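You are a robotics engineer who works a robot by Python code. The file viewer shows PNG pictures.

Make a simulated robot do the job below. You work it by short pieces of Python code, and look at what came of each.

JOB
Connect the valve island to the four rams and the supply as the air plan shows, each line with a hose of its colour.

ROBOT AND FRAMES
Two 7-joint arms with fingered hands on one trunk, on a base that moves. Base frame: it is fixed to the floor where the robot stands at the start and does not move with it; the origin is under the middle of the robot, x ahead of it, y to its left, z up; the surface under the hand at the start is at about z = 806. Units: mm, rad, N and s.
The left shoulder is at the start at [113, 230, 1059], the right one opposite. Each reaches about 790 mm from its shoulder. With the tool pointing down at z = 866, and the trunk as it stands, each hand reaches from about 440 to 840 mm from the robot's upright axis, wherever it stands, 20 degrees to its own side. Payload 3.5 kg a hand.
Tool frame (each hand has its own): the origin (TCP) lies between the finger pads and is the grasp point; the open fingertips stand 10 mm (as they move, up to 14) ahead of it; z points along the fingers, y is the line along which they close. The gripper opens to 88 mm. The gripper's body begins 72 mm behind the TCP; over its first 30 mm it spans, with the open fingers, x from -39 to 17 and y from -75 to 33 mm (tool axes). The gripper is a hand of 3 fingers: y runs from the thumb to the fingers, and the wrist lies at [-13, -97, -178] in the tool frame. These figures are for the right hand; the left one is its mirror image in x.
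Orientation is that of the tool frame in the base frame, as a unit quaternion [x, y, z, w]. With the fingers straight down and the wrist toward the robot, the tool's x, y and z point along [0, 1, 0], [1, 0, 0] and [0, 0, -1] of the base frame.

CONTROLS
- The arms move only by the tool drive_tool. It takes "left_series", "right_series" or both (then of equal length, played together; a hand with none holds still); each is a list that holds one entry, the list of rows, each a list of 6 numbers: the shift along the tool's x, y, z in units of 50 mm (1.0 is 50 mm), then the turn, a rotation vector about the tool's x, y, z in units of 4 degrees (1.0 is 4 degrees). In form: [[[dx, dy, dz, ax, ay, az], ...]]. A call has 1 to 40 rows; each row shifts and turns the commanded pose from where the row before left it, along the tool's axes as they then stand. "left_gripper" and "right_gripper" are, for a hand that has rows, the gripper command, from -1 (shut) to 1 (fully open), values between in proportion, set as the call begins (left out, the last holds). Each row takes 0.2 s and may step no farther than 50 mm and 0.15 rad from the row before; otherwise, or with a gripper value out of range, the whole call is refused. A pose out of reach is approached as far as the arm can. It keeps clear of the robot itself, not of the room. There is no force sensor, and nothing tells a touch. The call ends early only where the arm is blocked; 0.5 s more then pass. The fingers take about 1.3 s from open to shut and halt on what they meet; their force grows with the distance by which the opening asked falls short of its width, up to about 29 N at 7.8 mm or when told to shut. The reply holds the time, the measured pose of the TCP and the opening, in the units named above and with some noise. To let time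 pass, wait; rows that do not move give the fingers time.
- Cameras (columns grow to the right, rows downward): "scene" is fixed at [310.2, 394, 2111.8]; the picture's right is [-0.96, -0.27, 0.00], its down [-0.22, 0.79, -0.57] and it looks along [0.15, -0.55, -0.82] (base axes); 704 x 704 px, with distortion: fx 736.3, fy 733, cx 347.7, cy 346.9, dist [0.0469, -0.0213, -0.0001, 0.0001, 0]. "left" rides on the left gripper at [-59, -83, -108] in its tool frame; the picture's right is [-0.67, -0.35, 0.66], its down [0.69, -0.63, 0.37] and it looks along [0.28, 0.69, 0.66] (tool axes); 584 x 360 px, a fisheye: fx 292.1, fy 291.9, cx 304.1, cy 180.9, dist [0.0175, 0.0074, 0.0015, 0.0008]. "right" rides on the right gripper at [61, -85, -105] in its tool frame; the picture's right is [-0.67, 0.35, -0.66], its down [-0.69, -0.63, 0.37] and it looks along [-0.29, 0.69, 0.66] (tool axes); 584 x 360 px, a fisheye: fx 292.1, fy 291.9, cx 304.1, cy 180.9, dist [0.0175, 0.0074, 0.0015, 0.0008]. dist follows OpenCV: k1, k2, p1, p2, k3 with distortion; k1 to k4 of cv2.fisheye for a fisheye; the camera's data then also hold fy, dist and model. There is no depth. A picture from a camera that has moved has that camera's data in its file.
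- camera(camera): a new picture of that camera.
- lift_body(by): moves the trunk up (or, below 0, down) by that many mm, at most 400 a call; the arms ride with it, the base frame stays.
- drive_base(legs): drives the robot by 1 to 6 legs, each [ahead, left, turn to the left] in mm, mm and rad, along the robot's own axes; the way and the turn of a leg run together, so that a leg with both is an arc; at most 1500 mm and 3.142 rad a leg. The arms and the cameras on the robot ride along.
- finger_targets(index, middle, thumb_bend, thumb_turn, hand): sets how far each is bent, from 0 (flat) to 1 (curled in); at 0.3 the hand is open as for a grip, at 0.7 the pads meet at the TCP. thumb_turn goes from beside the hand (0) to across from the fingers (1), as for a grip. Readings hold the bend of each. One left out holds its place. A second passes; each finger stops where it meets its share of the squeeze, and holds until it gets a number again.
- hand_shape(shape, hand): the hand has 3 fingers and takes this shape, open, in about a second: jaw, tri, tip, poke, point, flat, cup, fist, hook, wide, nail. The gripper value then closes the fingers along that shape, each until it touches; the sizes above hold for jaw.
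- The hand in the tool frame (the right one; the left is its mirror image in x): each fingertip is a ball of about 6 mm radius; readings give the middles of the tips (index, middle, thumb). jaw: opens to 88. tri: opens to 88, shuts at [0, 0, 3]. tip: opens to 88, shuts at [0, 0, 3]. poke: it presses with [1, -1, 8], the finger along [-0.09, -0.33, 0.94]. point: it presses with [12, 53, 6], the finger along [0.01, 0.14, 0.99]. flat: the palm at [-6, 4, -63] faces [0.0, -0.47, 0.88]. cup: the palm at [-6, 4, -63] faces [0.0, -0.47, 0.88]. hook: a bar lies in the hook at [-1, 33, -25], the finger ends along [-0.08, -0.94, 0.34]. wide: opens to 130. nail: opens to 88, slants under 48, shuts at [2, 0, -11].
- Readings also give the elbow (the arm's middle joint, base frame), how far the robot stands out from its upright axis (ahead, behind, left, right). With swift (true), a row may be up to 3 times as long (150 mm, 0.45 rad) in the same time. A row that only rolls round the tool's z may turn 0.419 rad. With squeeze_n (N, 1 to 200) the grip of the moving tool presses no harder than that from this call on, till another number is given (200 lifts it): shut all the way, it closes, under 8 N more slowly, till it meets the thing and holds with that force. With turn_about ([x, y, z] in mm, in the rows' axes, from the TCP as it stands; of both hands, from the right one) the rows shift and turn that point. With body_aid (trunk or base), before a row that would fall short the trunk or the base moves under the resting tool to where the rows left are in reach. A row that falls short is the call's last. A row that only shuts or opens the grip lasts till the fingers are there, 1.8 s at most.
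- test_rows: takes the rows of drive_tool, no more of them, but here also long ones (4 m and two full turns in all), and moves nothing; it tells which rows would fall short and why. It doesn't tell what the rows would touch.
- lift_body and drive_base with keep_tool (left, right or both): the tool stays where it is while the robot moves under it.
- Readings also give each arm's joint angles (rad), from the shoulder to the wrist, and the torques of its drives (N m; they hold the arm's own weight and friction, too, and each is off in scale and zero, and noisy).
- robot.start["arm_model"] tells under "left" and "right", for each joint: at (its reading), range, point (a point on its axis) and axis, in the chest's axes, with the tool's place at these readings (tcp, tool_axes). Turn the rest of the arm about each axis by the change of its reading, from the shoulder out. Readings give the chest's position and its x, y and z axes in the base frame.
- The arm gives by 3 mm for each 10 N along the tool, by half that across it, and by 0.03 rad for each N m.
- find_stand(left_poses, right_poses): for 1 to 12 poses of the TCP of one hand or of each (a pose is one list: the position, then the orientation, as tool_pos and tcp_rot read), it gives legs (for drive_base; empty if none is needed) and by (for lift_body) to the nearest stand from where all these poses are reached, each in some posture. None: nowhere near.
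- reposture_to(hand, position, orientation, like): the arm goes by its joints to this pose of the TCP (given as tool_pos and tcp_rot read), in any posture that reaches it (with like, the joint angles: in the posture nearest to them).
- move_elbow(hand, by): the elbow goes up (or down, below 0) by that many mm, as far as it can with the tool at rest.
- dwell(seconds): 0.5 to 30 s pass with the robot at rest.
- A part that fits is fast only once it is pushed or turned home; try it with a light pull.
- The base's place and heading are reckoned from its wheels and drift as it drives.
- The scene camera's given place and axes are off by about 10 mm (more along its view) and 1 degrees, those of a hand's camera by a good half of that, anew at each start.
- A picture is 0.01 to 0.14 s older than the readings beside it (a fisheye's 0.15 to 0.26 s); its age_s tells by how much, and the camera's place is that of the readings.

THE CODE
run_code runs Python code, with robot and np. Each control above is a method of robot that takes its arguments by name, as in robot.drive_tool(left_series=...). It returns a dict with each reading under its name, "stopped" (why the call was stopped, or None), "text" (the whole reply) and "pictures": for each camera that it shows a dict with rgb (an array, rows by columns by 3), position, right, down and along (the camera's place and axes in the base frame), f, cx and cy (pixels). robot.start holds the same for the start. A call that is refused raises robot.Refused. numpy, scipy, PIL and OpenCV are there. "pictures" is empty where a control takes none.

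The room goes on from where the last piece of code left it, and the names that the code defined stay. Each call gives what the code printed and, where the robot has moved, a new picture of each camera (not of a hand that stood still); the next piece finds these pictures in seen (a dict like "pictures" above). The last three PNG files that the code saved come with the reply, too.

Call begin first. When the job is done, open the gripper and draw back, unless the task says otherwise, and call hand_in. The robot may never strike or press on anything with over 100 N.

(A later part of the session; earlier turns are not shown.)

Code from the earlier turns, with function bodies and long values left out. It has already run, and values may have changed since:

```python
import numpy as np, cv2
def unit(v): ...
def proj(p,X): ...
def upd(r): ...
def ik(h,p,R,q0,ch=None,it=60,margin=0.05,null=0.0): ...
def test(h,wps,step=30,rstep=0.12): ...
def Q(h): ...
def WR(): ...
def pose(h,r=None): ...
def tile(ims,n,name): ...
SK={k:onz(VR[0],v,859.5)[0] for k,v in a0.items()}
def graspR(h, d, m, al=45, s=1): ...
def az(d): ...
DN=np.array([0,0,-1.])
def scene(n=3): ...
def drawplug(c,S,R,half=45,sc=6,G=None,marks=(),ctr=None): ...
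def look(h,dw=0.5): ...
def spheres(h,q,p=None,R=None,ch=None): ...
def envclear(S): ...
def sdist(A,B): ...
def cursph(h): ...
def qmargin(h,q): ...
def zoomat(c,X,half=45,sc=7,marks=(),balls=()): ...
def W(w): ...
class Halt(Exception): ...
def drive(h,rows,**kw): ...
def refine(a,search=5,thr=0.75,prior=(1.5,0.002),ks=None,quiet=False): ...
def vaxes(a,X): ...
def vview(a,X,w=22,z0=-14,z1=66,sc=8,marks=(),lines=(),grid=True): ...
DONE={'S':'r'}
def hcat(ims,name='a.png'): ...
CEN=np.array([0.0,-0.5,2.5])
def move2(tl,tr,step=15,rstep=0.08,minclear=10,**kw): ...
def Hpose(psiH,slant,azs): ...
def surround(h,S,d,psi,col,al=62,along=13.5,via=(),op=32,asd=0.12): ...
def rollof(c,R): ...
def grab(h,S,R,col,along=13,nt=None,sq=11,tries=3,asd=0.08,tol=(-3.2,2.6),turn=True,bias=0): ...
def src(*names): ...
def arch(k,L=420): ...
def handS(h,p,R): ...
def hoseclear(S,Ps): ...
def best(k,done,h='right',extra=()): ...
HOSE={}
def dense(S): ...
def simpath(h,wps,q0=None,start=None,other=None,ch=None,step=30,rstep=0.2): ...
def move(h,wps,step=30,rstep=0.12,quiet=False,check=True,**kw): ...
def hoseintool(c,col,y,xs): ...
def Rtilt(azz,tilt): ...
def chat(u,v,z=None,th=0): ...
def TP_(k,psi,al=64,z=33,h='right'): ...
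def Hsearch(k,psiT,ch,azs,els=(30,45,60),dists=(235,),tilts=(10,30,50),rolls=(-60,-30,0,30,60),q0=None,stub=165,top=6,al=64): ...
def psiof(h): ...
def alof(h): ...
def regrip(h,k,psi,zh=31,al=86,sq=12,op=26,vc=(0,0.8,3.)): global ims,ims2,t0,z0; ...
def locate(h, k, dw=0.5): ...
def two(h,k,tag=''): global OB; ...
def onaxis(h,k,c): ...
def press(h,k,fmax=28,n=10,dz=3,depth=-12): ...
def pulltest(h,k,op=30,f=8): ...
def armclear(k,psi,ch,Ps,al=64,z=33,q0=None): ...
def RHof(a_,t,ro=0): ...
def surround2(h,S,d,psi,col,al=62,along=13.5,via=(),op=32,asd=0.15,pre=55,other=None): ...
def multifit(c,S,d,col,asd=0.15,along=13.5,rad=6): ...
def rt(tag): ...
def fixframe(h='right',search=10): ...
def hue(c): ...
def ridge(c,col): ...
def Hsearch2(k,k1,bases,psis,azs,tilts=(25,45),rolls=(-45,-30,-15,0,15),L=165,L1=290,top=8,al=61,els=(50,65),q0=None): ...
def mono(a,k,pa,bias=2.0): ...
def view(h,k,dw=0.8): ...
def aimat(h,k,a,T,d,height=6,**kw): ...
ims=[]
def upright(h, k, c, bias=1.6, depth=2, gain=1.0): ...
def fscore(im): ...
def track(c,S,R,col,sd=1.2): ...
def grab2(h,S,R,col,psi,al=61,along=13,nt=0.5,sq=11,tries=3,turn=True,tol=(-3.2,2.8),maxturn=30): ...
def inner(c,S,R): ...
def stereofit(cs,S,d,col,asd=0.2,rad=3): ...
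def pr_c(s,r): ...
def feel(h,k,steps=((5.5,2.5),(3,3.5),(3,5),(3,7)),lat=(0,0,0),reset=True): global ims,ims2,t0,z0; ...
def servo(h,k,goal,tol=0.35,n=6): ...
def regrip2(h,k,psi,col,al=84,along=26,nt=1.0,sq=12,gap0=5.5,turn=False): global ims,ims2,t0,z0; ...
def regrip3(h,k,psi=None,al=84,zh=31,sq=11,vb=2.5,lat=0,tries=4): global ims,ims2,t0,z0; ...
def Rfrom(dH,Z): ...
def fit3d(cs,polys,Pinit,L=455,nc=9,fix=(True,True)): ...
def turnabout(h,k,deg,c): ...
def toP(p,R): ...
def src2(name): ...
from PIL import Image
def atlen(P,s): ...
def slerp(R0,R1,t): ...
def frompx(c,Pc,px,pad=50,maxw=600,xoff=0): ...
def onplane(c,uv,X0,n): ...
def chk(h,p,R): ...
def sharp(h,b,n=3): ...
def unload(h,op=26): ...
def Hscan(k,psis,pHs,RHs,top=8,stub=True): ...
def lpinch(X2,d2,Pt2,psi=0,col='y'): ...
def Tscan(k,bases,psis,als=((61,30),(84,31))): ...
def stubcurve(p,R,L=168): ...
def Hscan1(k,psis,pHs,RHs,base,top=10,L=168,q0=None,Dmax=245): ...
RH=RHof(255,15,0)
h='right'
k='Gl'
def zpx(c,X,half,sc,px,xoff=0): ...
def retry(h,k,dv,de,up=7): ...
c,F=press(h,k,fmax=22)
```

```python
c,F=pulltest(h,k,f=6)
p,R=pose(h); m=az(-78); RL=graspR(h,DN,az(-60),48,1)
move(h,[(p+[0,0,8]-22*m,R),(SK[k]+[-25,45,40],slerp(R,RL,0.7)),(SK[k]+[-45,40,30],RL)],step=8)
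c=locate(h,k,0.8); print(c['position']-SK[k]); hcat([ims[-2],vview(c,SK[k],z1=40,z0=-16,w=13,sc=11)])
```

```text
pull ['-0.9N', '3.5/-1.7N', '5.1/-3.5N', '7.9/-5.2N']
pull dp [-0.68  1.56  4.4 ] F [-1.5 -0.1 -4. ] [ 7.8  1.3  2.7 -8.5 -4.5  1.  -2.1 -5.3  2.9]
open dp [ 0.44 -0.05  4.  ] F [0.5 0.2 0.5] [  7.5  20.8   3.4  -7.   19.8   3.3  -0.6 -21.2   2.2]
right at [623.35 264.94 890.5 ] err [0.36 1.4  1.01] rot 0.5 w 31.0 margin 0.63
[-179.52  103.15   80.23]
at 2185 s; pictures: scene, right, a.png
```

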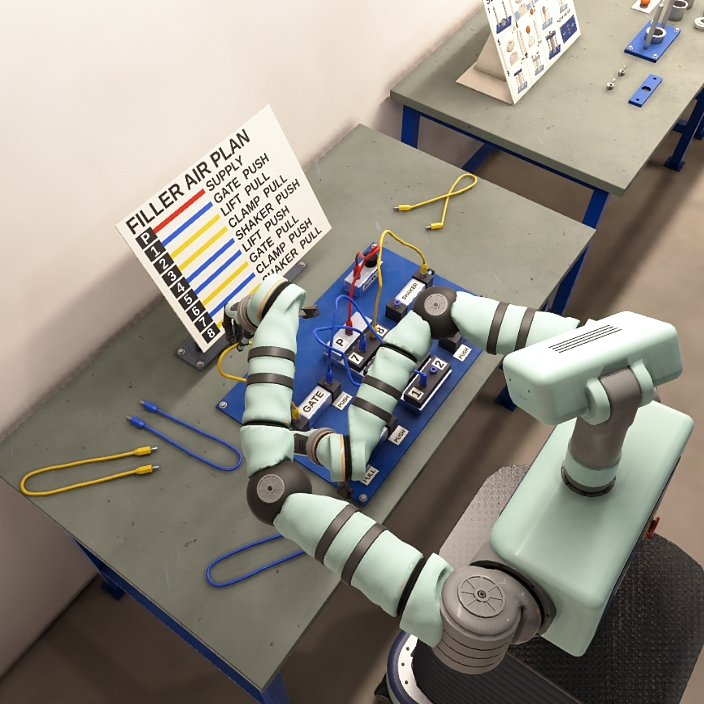

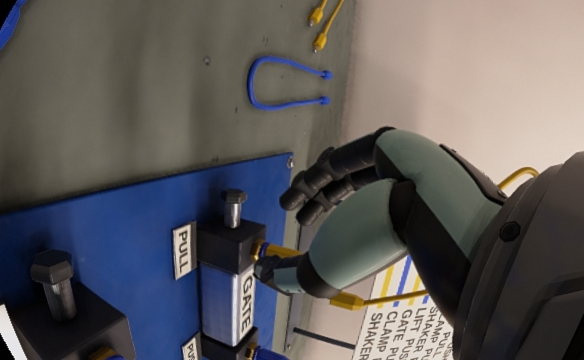

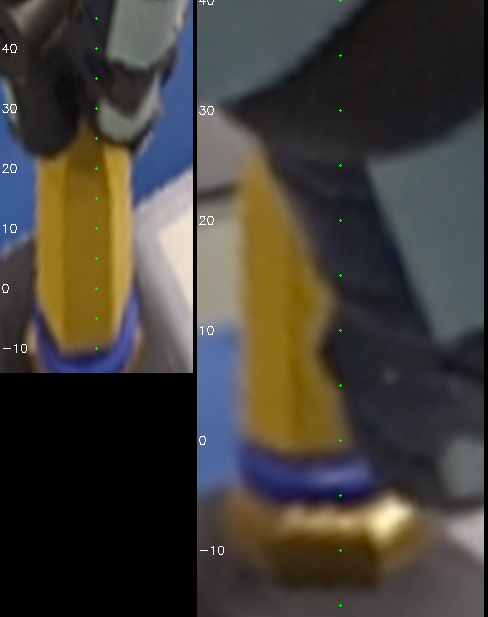

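```python
DONE['Gl']='y'
move(h,[(SK[k]+[-60,25,58],RL)],step=10); c=locate(h,k,0.6); i0=vview(c,SK[k],z1=40,z0=-16,w=13,sc=11)
RT=graspR(h,DN,az(-45),61,1)
move(h,[(np.array([560,250,940.]),RT),(np.array([510,225,930.]),RT)],step=15)
wps=[(np.array([715,278,1108.]),RH),(np.array([650,280,1112.]),RH),(np.array([615,295,1102.]),RH)]
print(simpath('left',wps),test('left',wps)); hcat([i0])
```

```text
right at [607.76 246.58 916.7 ] err [-0.23 -1.95 -0.79] rot 0.3 w 31.0 margin 0.71
right at [508.93 226.64 930.4 ] err [-1.07  1.64  0.4 ] rot 0.4 w 31.0 margin 0.28
{'err': 0.0, 'margin': 0.61, 'env': 105.14, 'other': 72.65, 'hose': 114.78, 'q': array([ 1.82,  0.87, -1.22,  1.91,  1.8 , -1.93,  1.7 ])} every row is in reach
left fingertips at the last pose, as now bent (base frame): [[576.0, -214.0, 1097.0], [583.0, -202.0, 1100.0], [569.0, -200.0, 1100.0]]
at 2189 s; pictures: scene, right, a.png
```

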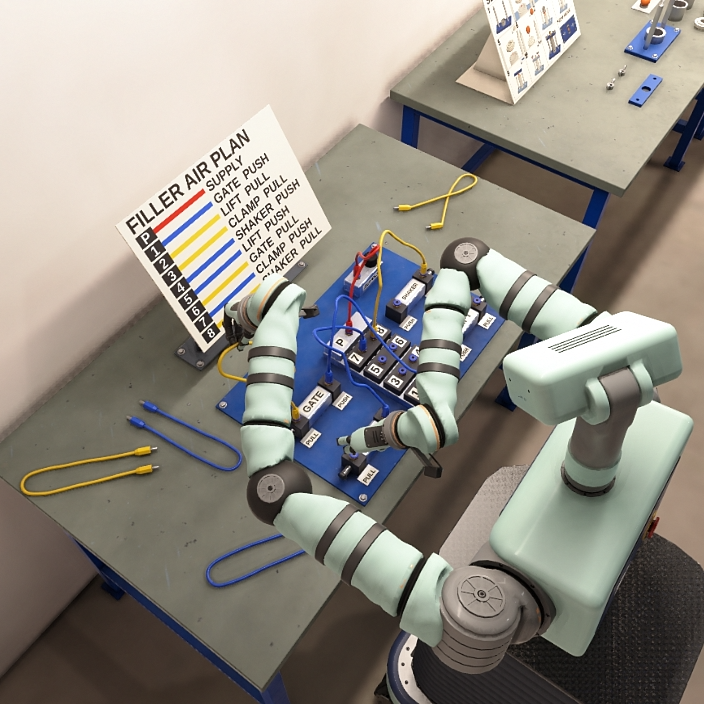

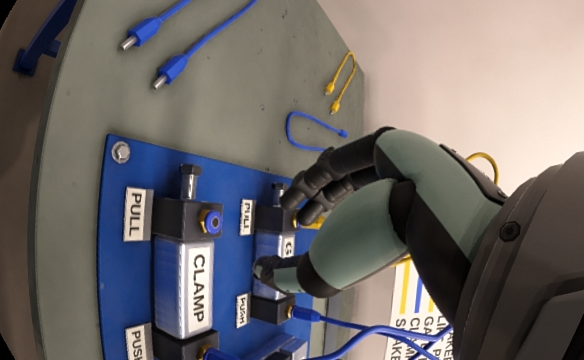

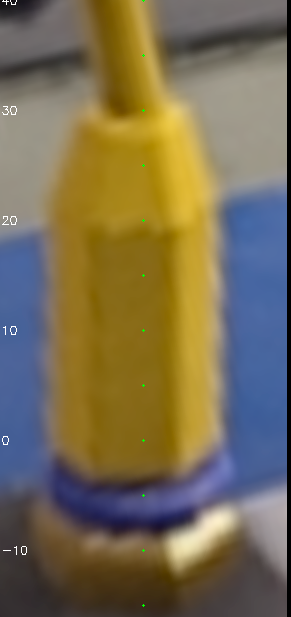

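```python
move('left',wps,step=8)
upd(robot.dwell(seconds=2.5)); a=look('right'); b=look('left'); s=scene(1); print(b['tips'].ravel())
Image.fromarray(cv2.resize(a['rgb'],None,fx=2,fy=2,interpolation=cv2.INTER_CUBIC)).save('a.png')
Image.fromarray(cv2.resize(b['rgb'],None,fx=2,fy=2,interpolation=cv2.INTER_CUBIC)).save('b.png')
```

```text
left at [ 615.48  296.57 1102.6 ] err [0.48 1.57 0.6 ] rot 0.5 w 0.3 margin 0.60
[-6.4  3.7  3.4  6.3  3.3  4.2 -0.7 -9.2  3.3]
at 2197 s; pictures: scene, left, a.png, b.png
```

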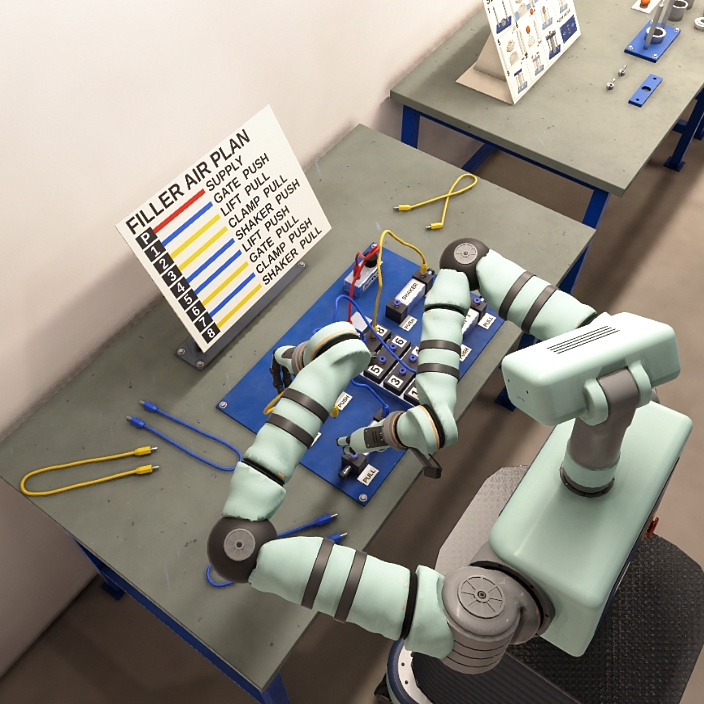

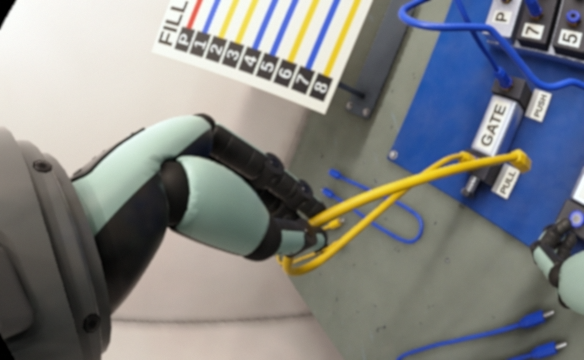

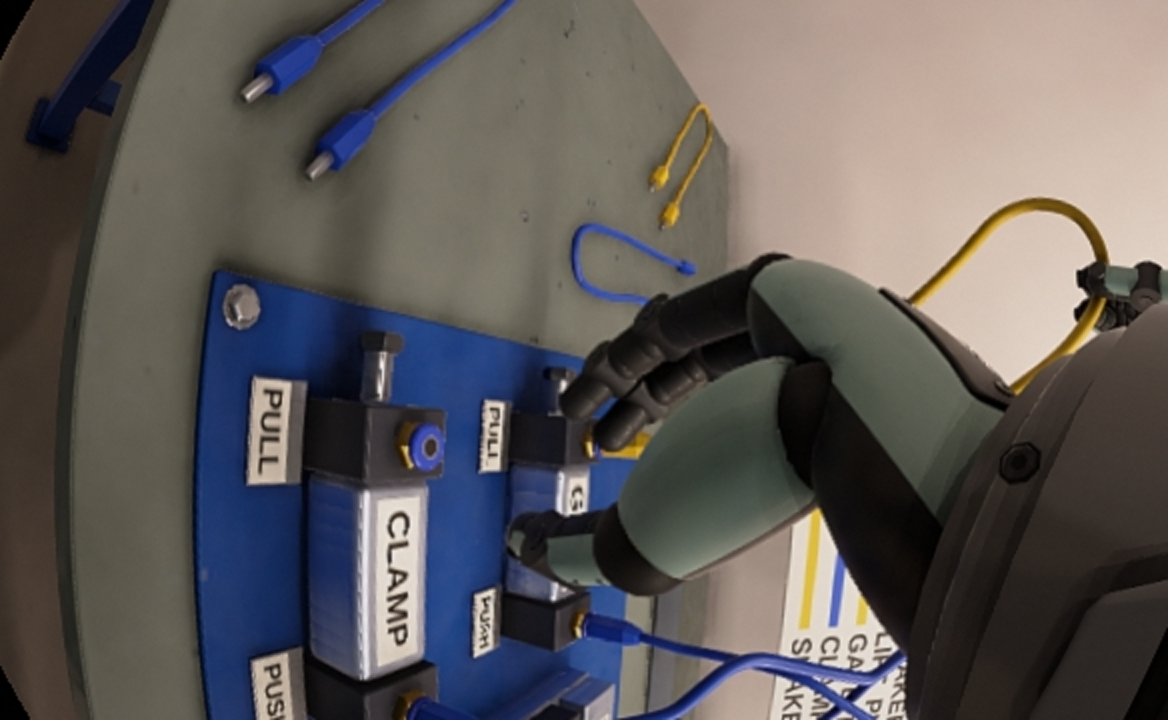

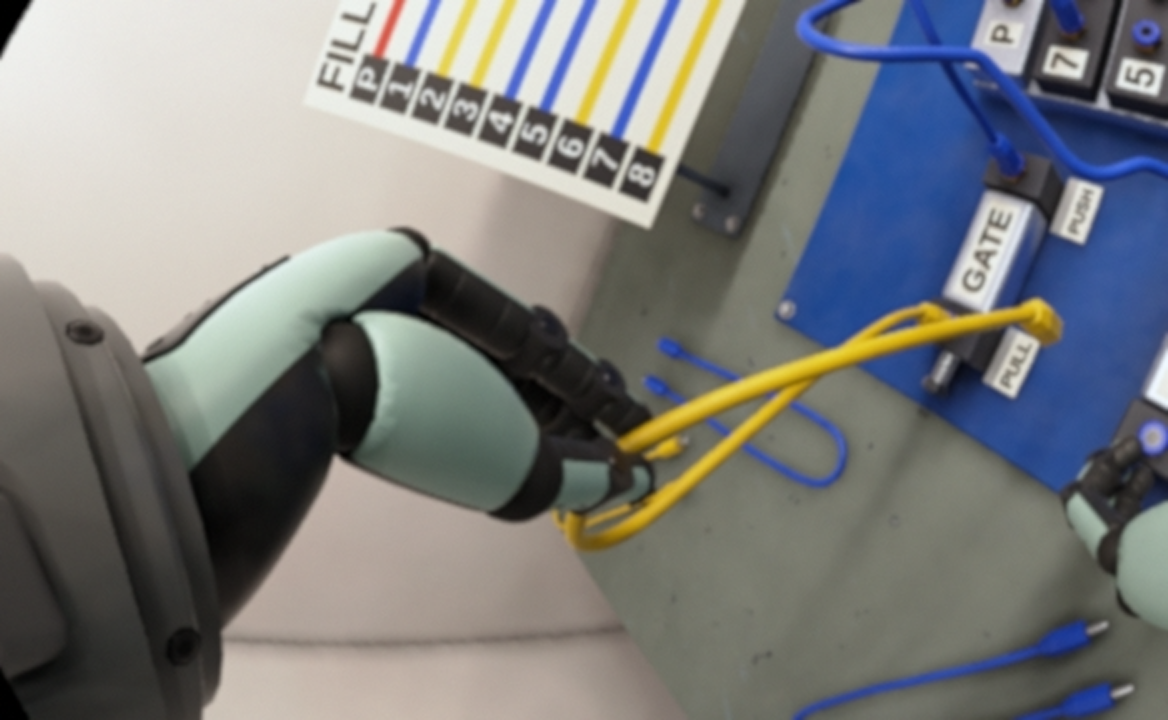

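```python
pl,Rl=pose('left'); T_=pl+[-33.6,-84.4,-137.5]; d=unit([0,-0.1,-1]); S=T_+30*d; SL=cursph('left')
for psi in (-60,-45,-30,-15,0,15):
    Rb=graspR('right',d,az(psi),61,1); pb=S-13.5*d-Rb@CEN; q,e,er=ik('right',pb,Rb,Q('right'),it=60,null=0.2); S_=spheres('right',q,pb,Rb)
    print(psi,'e %.1f m %.2f other %.0f hoses %.0f env %.0f'%(e,qmargin('right',q),sdist(S_,SL),hoseclear(dense(S_),list(HOSE.values())),envclear(S_).min()))
psi=-35; Rb=graspR('right',d,az(psi),61,1)
move(h,[(S-13.5*d-Rb@CEN-45*az(psi)+[0,0,12],Rb)],step=10)
a=look('right'); b=look('left'); hcat([zoomat(a,S,60,5,marks=[T_,S]),zoomat(b,T_,40,7,marks=[T_,S])]); print(proj(a,S),proj(b,T_))
```

```text
-60 e 0.0 m 0.58 other 16 hoses 46 env 83
-45 e 0.0 m 0.49 other 17 hoses 41 env 84
-30 e 0.0 m 0.43 other 21 hoses 37 env 85
-15 e 0.0 m 0.43 other 31 hoses 34 env 87
0 e 0.0 m 0.47 other 43 hoses 33 env 85
15 e 0.0 m 0.56 other 58 hoses 28 env 83
right at [544.36 235.8  961.8 ] err [ 0.01 -1.76 -0.95] rot 0.3 w 31.0 margin 0.37
[[269.97 271.62]] [[515.28 160.01]]
at 2200 s; pictures: scene, right, a.png
```

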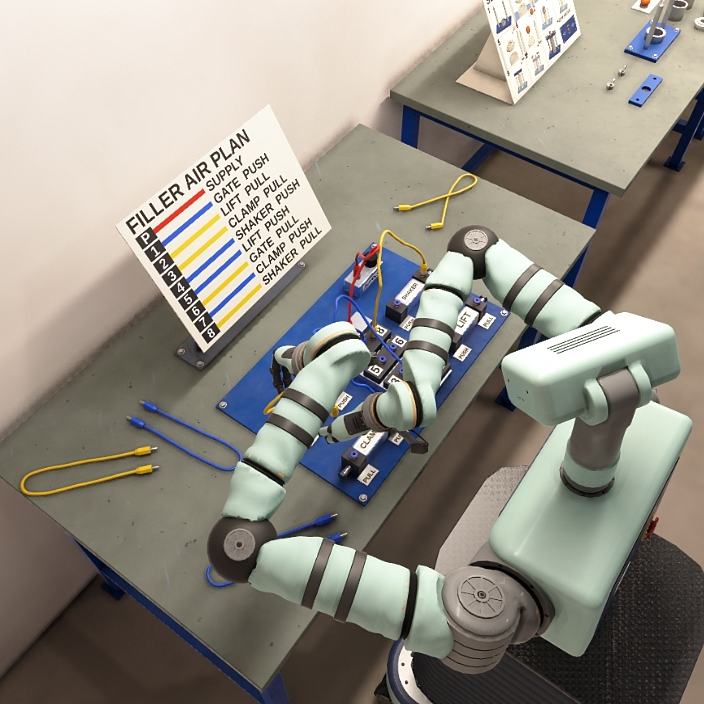

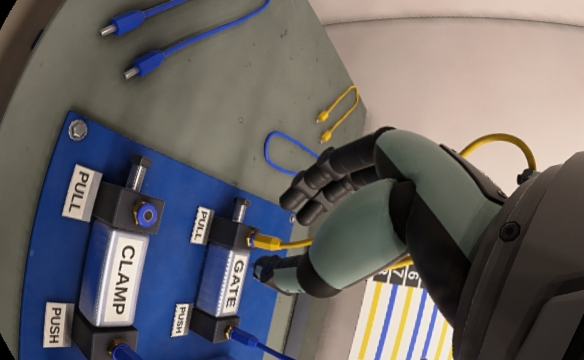

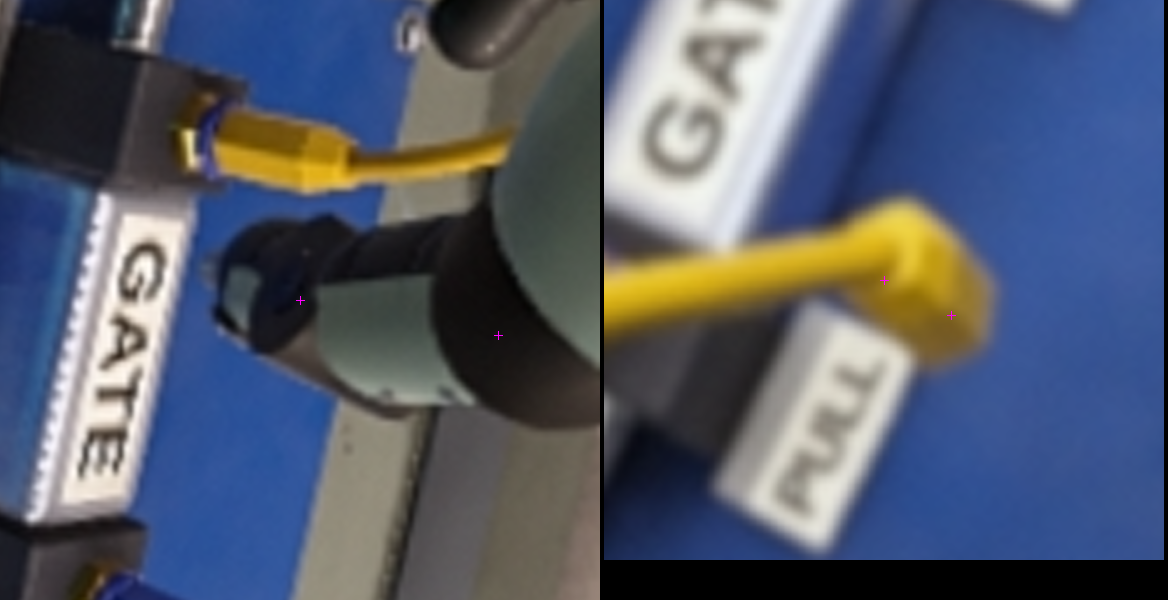

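```python
psi=-10; Rb=graspR('right',d,az(psi),61,1)
move(h,[(S-13.5*d-Rb@CEN-36*az(psi)+[0,-16,12],Rb)],step=10)
a=look('right',1.0); b=look('left'); hcat([zoomat(a,S,60,5,marks=[T_,S]),zoomat(b,T_,40,7,marks=[T_,S])]); print(proj(a,S),proj(b,T_))
```

```text
right at [546.82 202.06 964.4 ] err [1.47 0.46 1.61] rot 0.4 w 31.0 margin 0.28
[[273.8  245.68]] [[516.63 159.99]]
at 2203 s; pictures: scene, right, a.png
```

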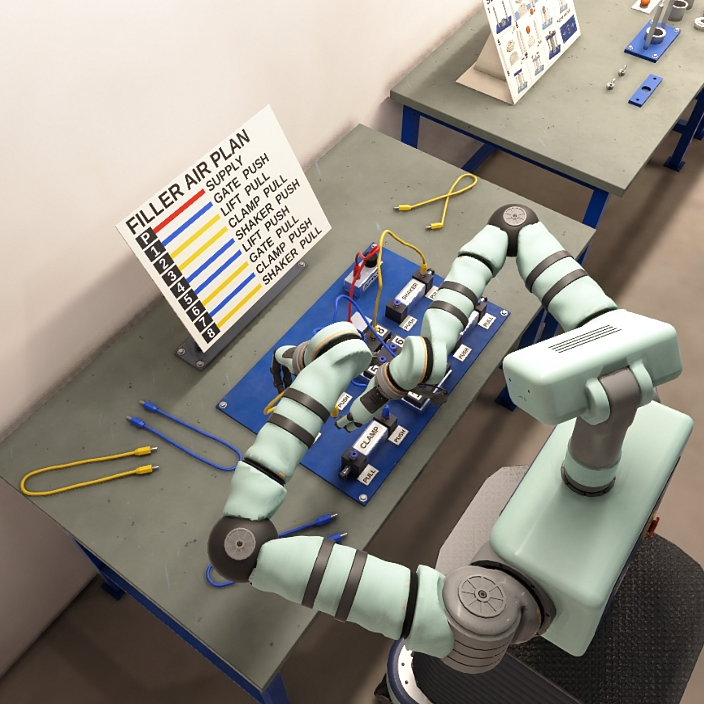

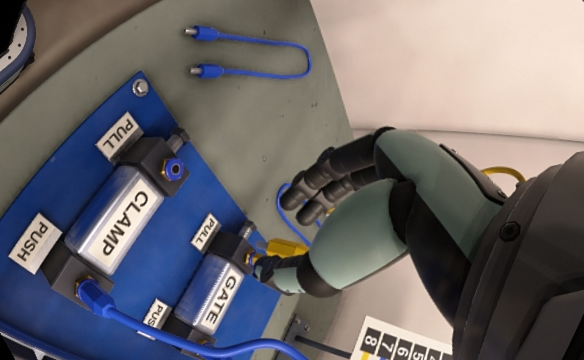

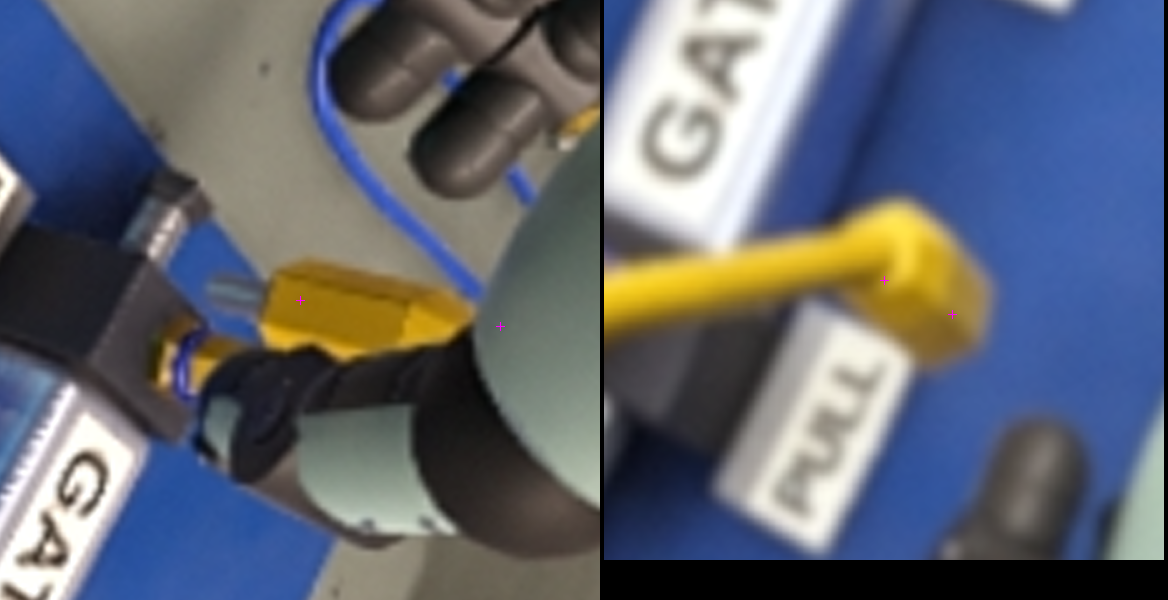

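```python
S=S+[2,-1,-3.5]
r=surround2(h,S,d,psi,'y',al=61,via=[],pre=30)
a=look(h,1.0); b=look('left',0.5)
S1,R1=stereofit([a,b],r[0],unit(r[1][:,2]+d),'y',asd=0.1,rad=2)
hcat([drawplug(a,S1,R1,half=50,sc=5),drawplug(b,S1,R1,half=40,sc=6)])
```

```text
plug [584.98 208.79 932.85] [ 0.14  0.04 -0.99] n,y,along [-2.07 -0.57 -1.  ] d tool [0.37 0.16 0.91] rms 0.28 [92] roll 21 [55, 36, 21, 58, 58]
fit [589.52 210.67 928.36] [ 0.   -0.03 -1.  ] rms 0.32 [93, 7] roll 30 [(72, 0.0, 30), (68, 0.6, 35), (66, -6.5, 21)]
at 2207 s; pictures: scene, right, a.png
```

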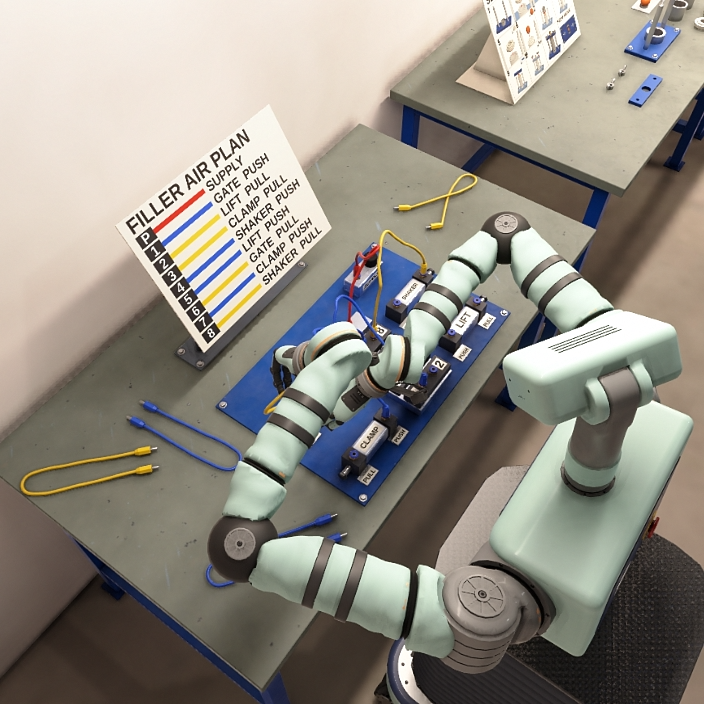

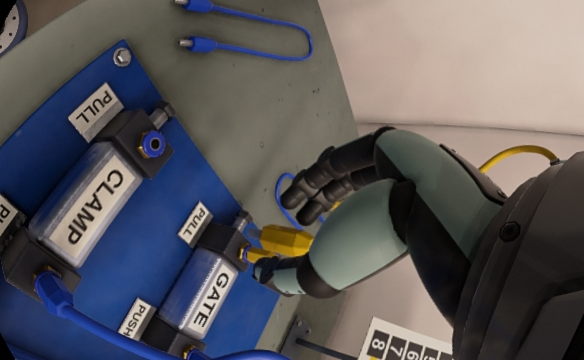

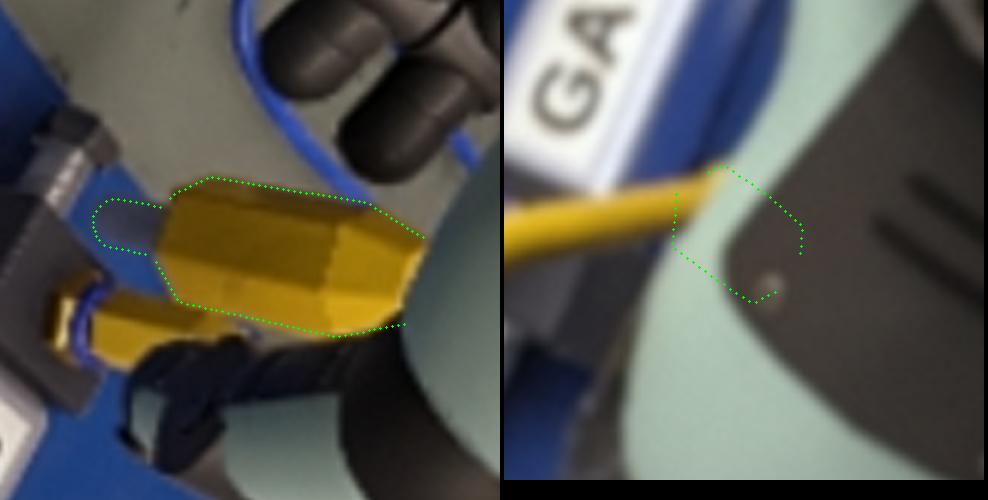

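```python
sh=np.array([0,25,0.]); move2((pose('left')[0]+sh,None),(pose('right')[0]+sh,None),step=5)
a=look(h,2.0)
S1,R1=stereofit([a],np.array([586,209.5,931])+sh,unit([0.03,-0.03,-1]),'y',asd=0.08,rad=2)
hcat([drawplug(a,S1,R1,half=50,sc=5)])
```

```text
move2 clear 38 93 [ 0.28 -0.69 -0.6 ] [ 0.18 -0.73  0.3 ]
fit [584.39 233.34 930.87] [ 0.04  0.01 -1.  ] rms 0.22 [93] roll 23 [(89, 0.0, 23), (54, -8.5, 55)]
at 2211 s; pictures: scene, right, left, a.png
```

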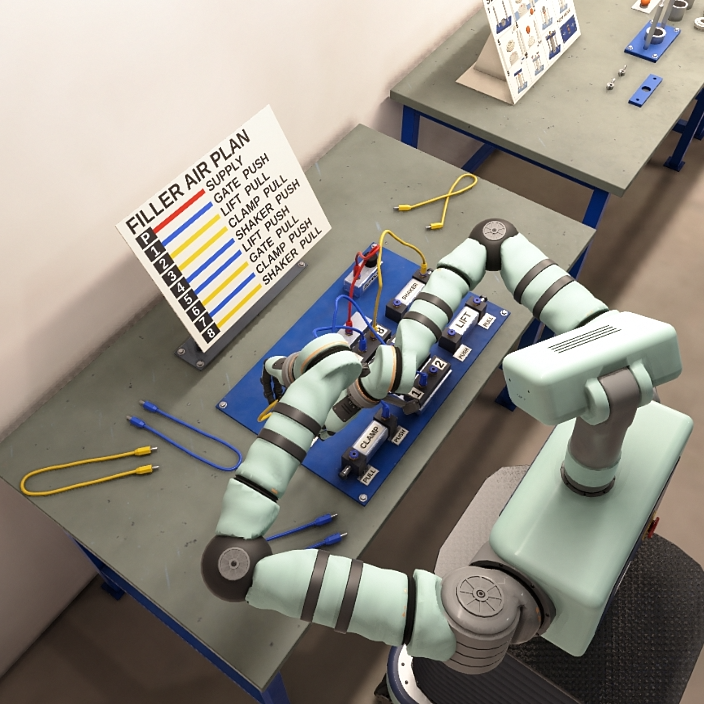

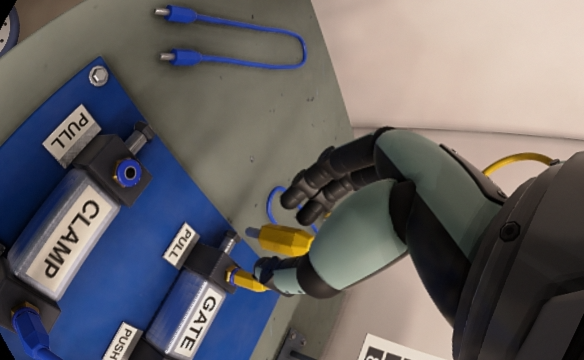

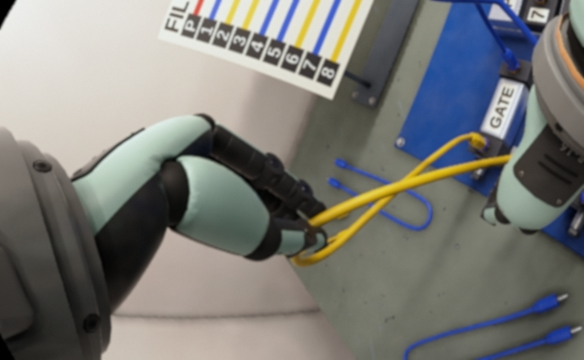

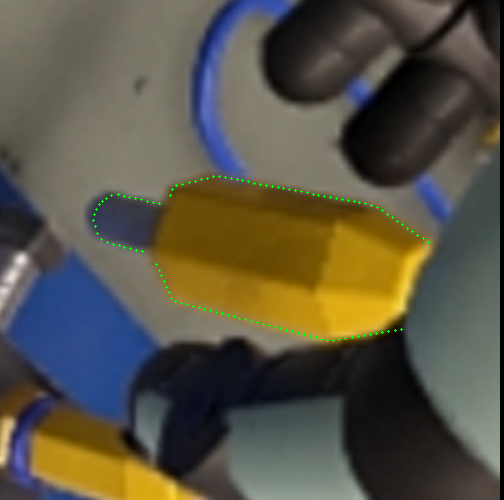

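```python
try: c=grab2(h,S1,R1,'y',-15,nt=0.2,tol=(-1.8,2.5),tries=4)
except Halt as e: print('halt',e)
```

```text
n,y,along [ 0.46  0.63 -0.33] rms 0.16 [130] d [ 0.52 -0.02  0.86] roll 30
closed [  8.7  10.2   3.9  -7.5   7.6   2.2   0.4 -10.4   1.9] diff 2.6
fit [581.69 234.12 931.77] [-0.01 -0.01 -1.  ] rms 0.17 [102] roll 56 [(94, 0.0, 56), (77, 0.1, 20)]
 n,y,along [ 1.89  0.14 -0.67] rms 0.18 [133] d [ 0.53 -0.04  0.84] roll 56
 n,y,along [0.49 0.08 0.45] rms 0.17 [132] d [ 0.53 -0.04  0.85] roll 56
 n,y,along [-0.32  0.51  0.42] rms 0.16 [132] d [ 0.54 -0.04  0.84] roll 55
closed [  7.8   7.2   3.7  -6.8   9.    3.3   0.3 -13.8   2.2] diff -1.8
firm [  7.8   7.2   3.7  -7.4   7.9   2.9   0.3 -13.8   2.2]
at 2226 s; pictures: scene, right, a.png
```

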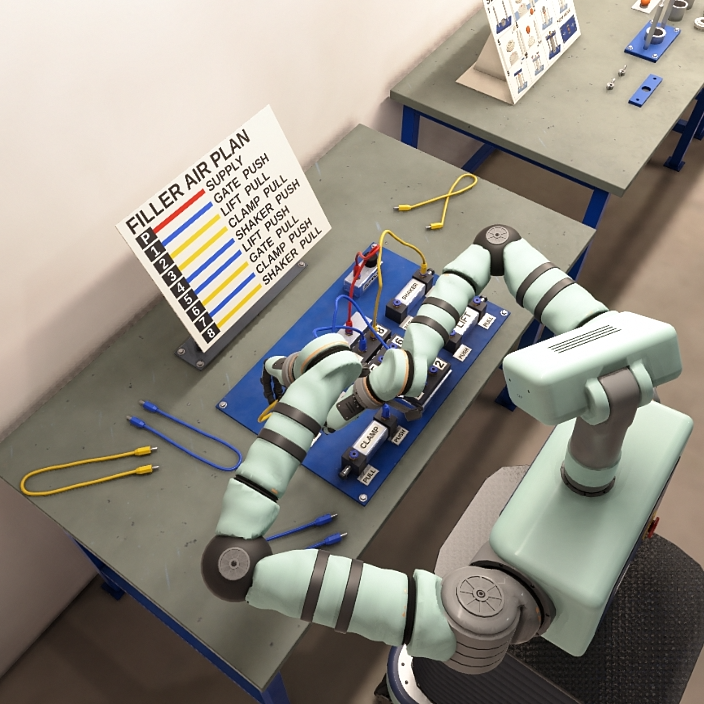

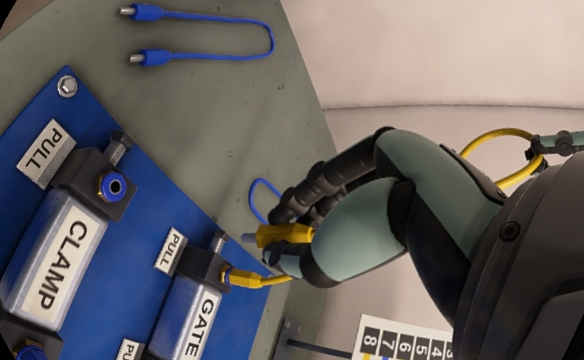

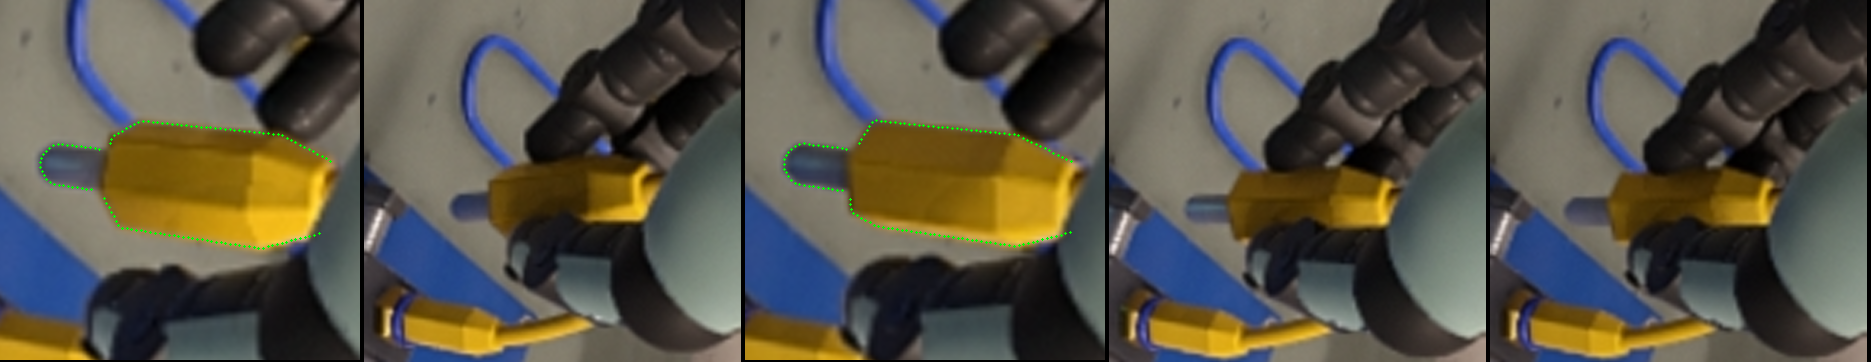

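```python
drive(h,[[0]*6]*2,grip=W(30)); c=look(h,2.0)
S1,R1=stereofit([c],np.array([581.69,234.12,931.77]),DN,'y',asd=0.06,rad=2)
try: c=grab2(h,S1,R1,'y',psiof(h),nt=0.0,tol=(-1.8,2.8),tries=2)
except Halt as e: print('halt',e)
print(psiof(h))
```

```text
fit [578.98 234.62 933.27] [-0.03 -0.02 -1.  ] rms 0.16 [102] roll 47 [(111, 0.0, 47), (96, 1.1, 34)]
turn -17
 n,y,along [ 0.67 -0.61  0.44] rms 0.17 [126] d [0.48 0.   0.88] roll 27
 n,y,along [-0.09 -0.04 -0.05] rms 0.18 [126] d [0.48 0.   0.88] roll 27
closed [  6.7   8.3   3.1  -7.    9.6   3.6  -0.8 -11.1   1.5] diff -1.3
firm [  7.5   6.    2.8  -7.7   9.1   2.8  -0.4 -11.    1.7]
2.1240415526285403
at 2238 s; pictures: scene, right, a.png
```

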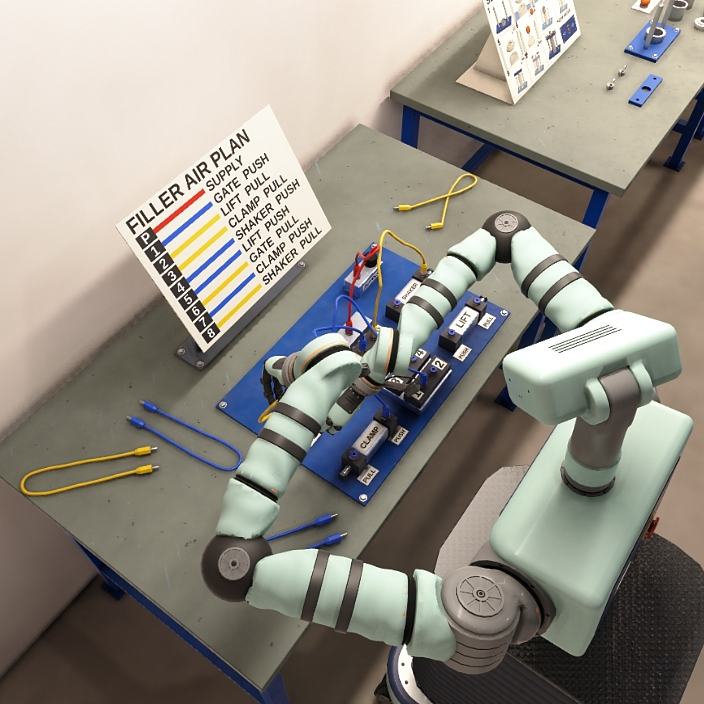

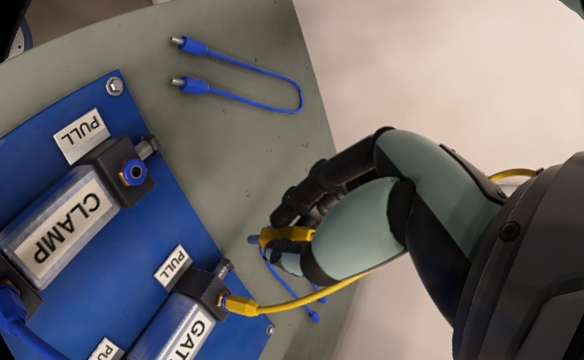

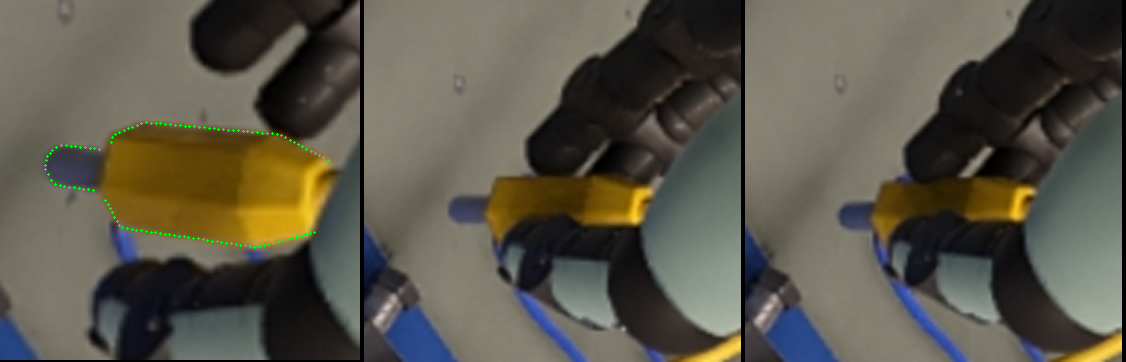

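```python
k='6'; psiT=-5; pT,RT=TP_(k,psiT,61,38); RH2=RHof(252,15,10)
path=[((600,262,1115),(570,190,995)),((590,170,1115),(555,90,998)),((598,75,1078),(555,-25,985)),((606,58,1042),(578,-30,925)),((614,52,1026),pT)]
def chk2(path,RH,RT):
    ql,qr=Q('left'),Q('right')
    for pl,pr in path:
        pl=np.array(pl,float); pr=np.array(pr,float); ql,e1,_=ik('left',pl,RH,ql,it=50,null=0.2); qr,e2,_=ik('right',pr,RT,qr,it=50,null=0.2); A=spheres('left',ql,pl,RH); B=spheres('right',qr,pr,RT)
        f=lambda S_:min([(round(hoseclear(dense(S_),[v])),kk) for kk,v in HOSE.items()])
        print(pl,pr.round(0),'e %.0f %.0f m %.2f %.2f other %.0f'%(e1,e2,qmargin('left',ql),qmargin('right',qr),sdist(A,B)),f(A),f(B),'D %.0f'%np.linalg.norm(pl-pr-[0,0,15]))
chk2(path,RH2,RT)
```

```text
[ 600.  262. 1115.] [570. 190. 995.] e 0 0 m 0.48 0.34 other 36 (116, '7') (24, '7') D 131
[ 590.  170. 1115.] [555.  90. 998.] e 0 0 m 0.69 0.21 other 42 (70, '7') (39, '7') D 134
[ 598.   75. 1078.] [555. -25. 985.] e 0 0 m 0.64 0.29 other 50 (63, '1') (54, '1') D 134
[ 606.   58. 1042.] [578. -30. 925.] e 0 0 m 0.56 0.42 other 51 (45, '1') (14, '1') D 138
[ 614.   52. 1026.] [604. -29. 902.] e 0 0 m 0.52 0.55 other 50 (36, '1') (13, '1') D 136
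at 2238 s; pictures: none, as the robot has not moved
```

```python
path[-1]=((614,50,1017),pT)
for pl,pr in path: move2((pl,RH2),(pr,RT),step=9,rstep=0.05)
a=view('right',k); b=view('left',k); print(a['tips'].ravel(),b['position']-SK[k])
hcat([vview(a,SK[k],z1=60,z0=-10,w=18,sc=10),zoomat(b,SK[k]+[0,0,15],40,8,marks=[SK[k]])]); print(vaxes(a,SK[k]),vaxes(b,SK[k]))
```

```text
move2 clear 36 100 [0.73 2.99 0.  ] [ 0.41 -0.96  0.3 ]
move2 clear 40 142 [-1.36 -1.4   1.1 ] [-1.   0.2  0.1]
move2 clear 40 129 [-1.99 -0.07  0.2 ] [-0.86  0.19  1.3 ]
move2 clear 51 69 [ 1.79 -0.46 -0.1 ] [ 1.09 -1.14 -2.5 ]
move2 clear 45 46 [-0.36 -0.21 -1.  ] [1.13 0.21 0.06]
[  9.    6.    3.7  -7.4   9.    3.    0.3 -11.9   1.2] [-120.36   35.73  225.97]
(array([ 0.54, -0.84,  0.  ]), array([0.84, 0.54, 0.  ])) (array([-0.28, -0.96, -0.  ]), array([ 0.96, -0.28,  0.  ]))
at 2253 s; pictures: scene, right, left, a.png
```

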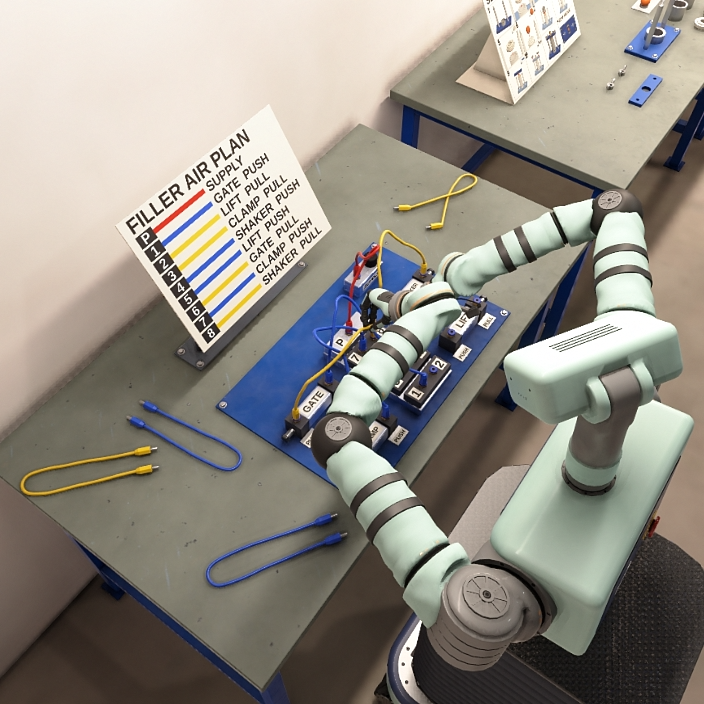

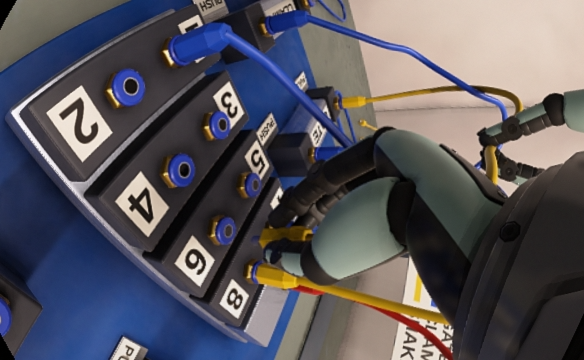

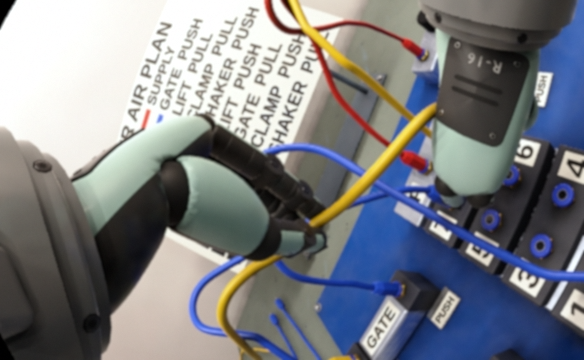

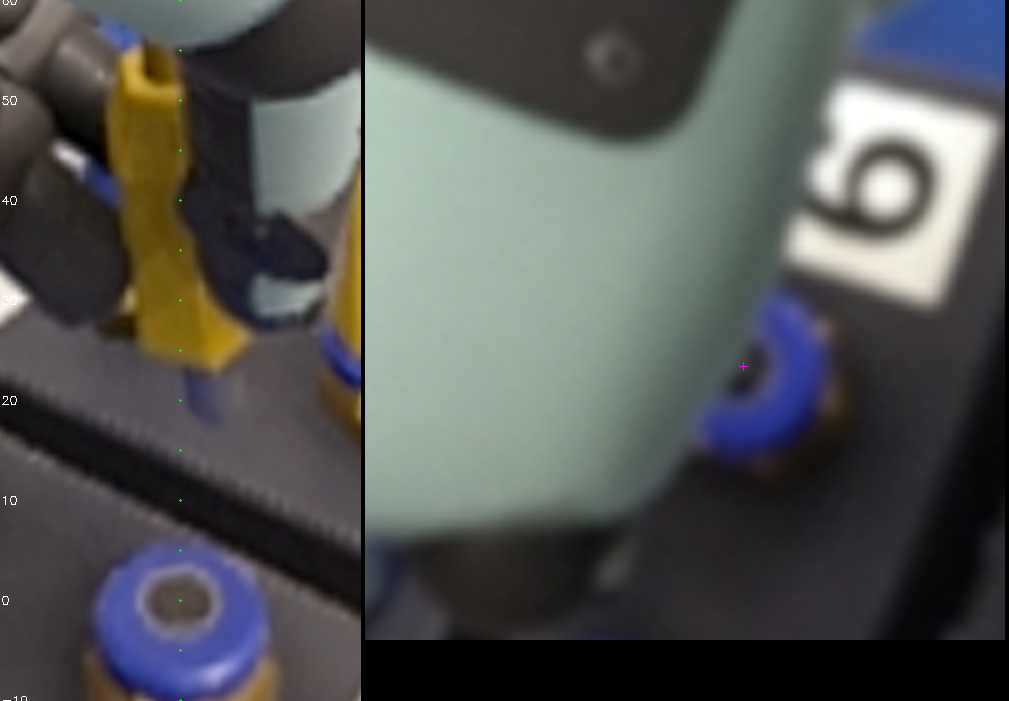

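```python
a2=sharp('right',a,2); im=vview(a2,SK[k],z1=60,z0=10,w=12,sc=16); hcat([im])
T,d=mono(a,k,(3.2,20.0,-2.0,53.0),bias=0); print(T-SK[k],d)
```

```text
mono tip [ 8.71  1.12 12.23] d [ 0.28  0.02 -0.96] centre off plane -0.4
[ 8.71  1.12 12.23] [ 0.28  0.02 -0.96]
at 2254 s; pictures: scene, a.png
```

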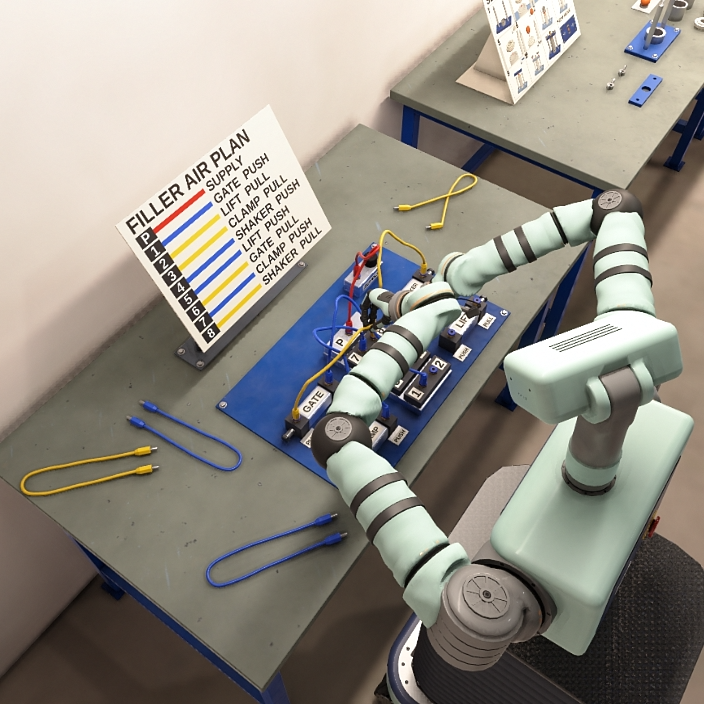

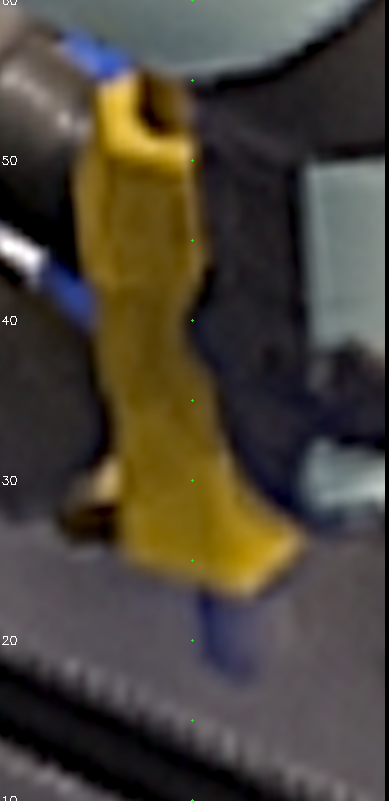

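```python
T,d=mono(a,k,(3.2,20.2,-1.3,53.5),bias=0)
try: aimat(h,k,a,T,d,7)
except Halt as e: print(e)
a=view('right',k); b=view('left',k); print(a['tips'].ravel(),sdist(cursph('left'),cursph('right')))
hcat([vview(a,SK[k],z1=56,z0=-10,w=14,sc=11),vview(sharp('left',b,1),SK[k],z1=56,z0=-14,w=14,sc=10)]); print(vaxes(a,SK[k]),a['position']-SK[k],vaxes(b,SK[k]))
```

```text
mono tip [ 8.47  1.03 12.6 ] d [ 0.26  0.03 -0.96] centre off plane -0.8
[  6.9   5.5   2.9  -6.4   8.2   2.5   0.3 -11.9   2.5] 51.09825113499272
(array([ 0.61, -0.8 ,  0.  ]), array([0.8 , 0.61, 0.  ])) [-92.83 -70.75 142.74] (array([-0.28, -0.96, -0.  ]), array([ 0.96, -0.28,  0.  ]))
at 2258 s; pictures: scene, right, a.png
```

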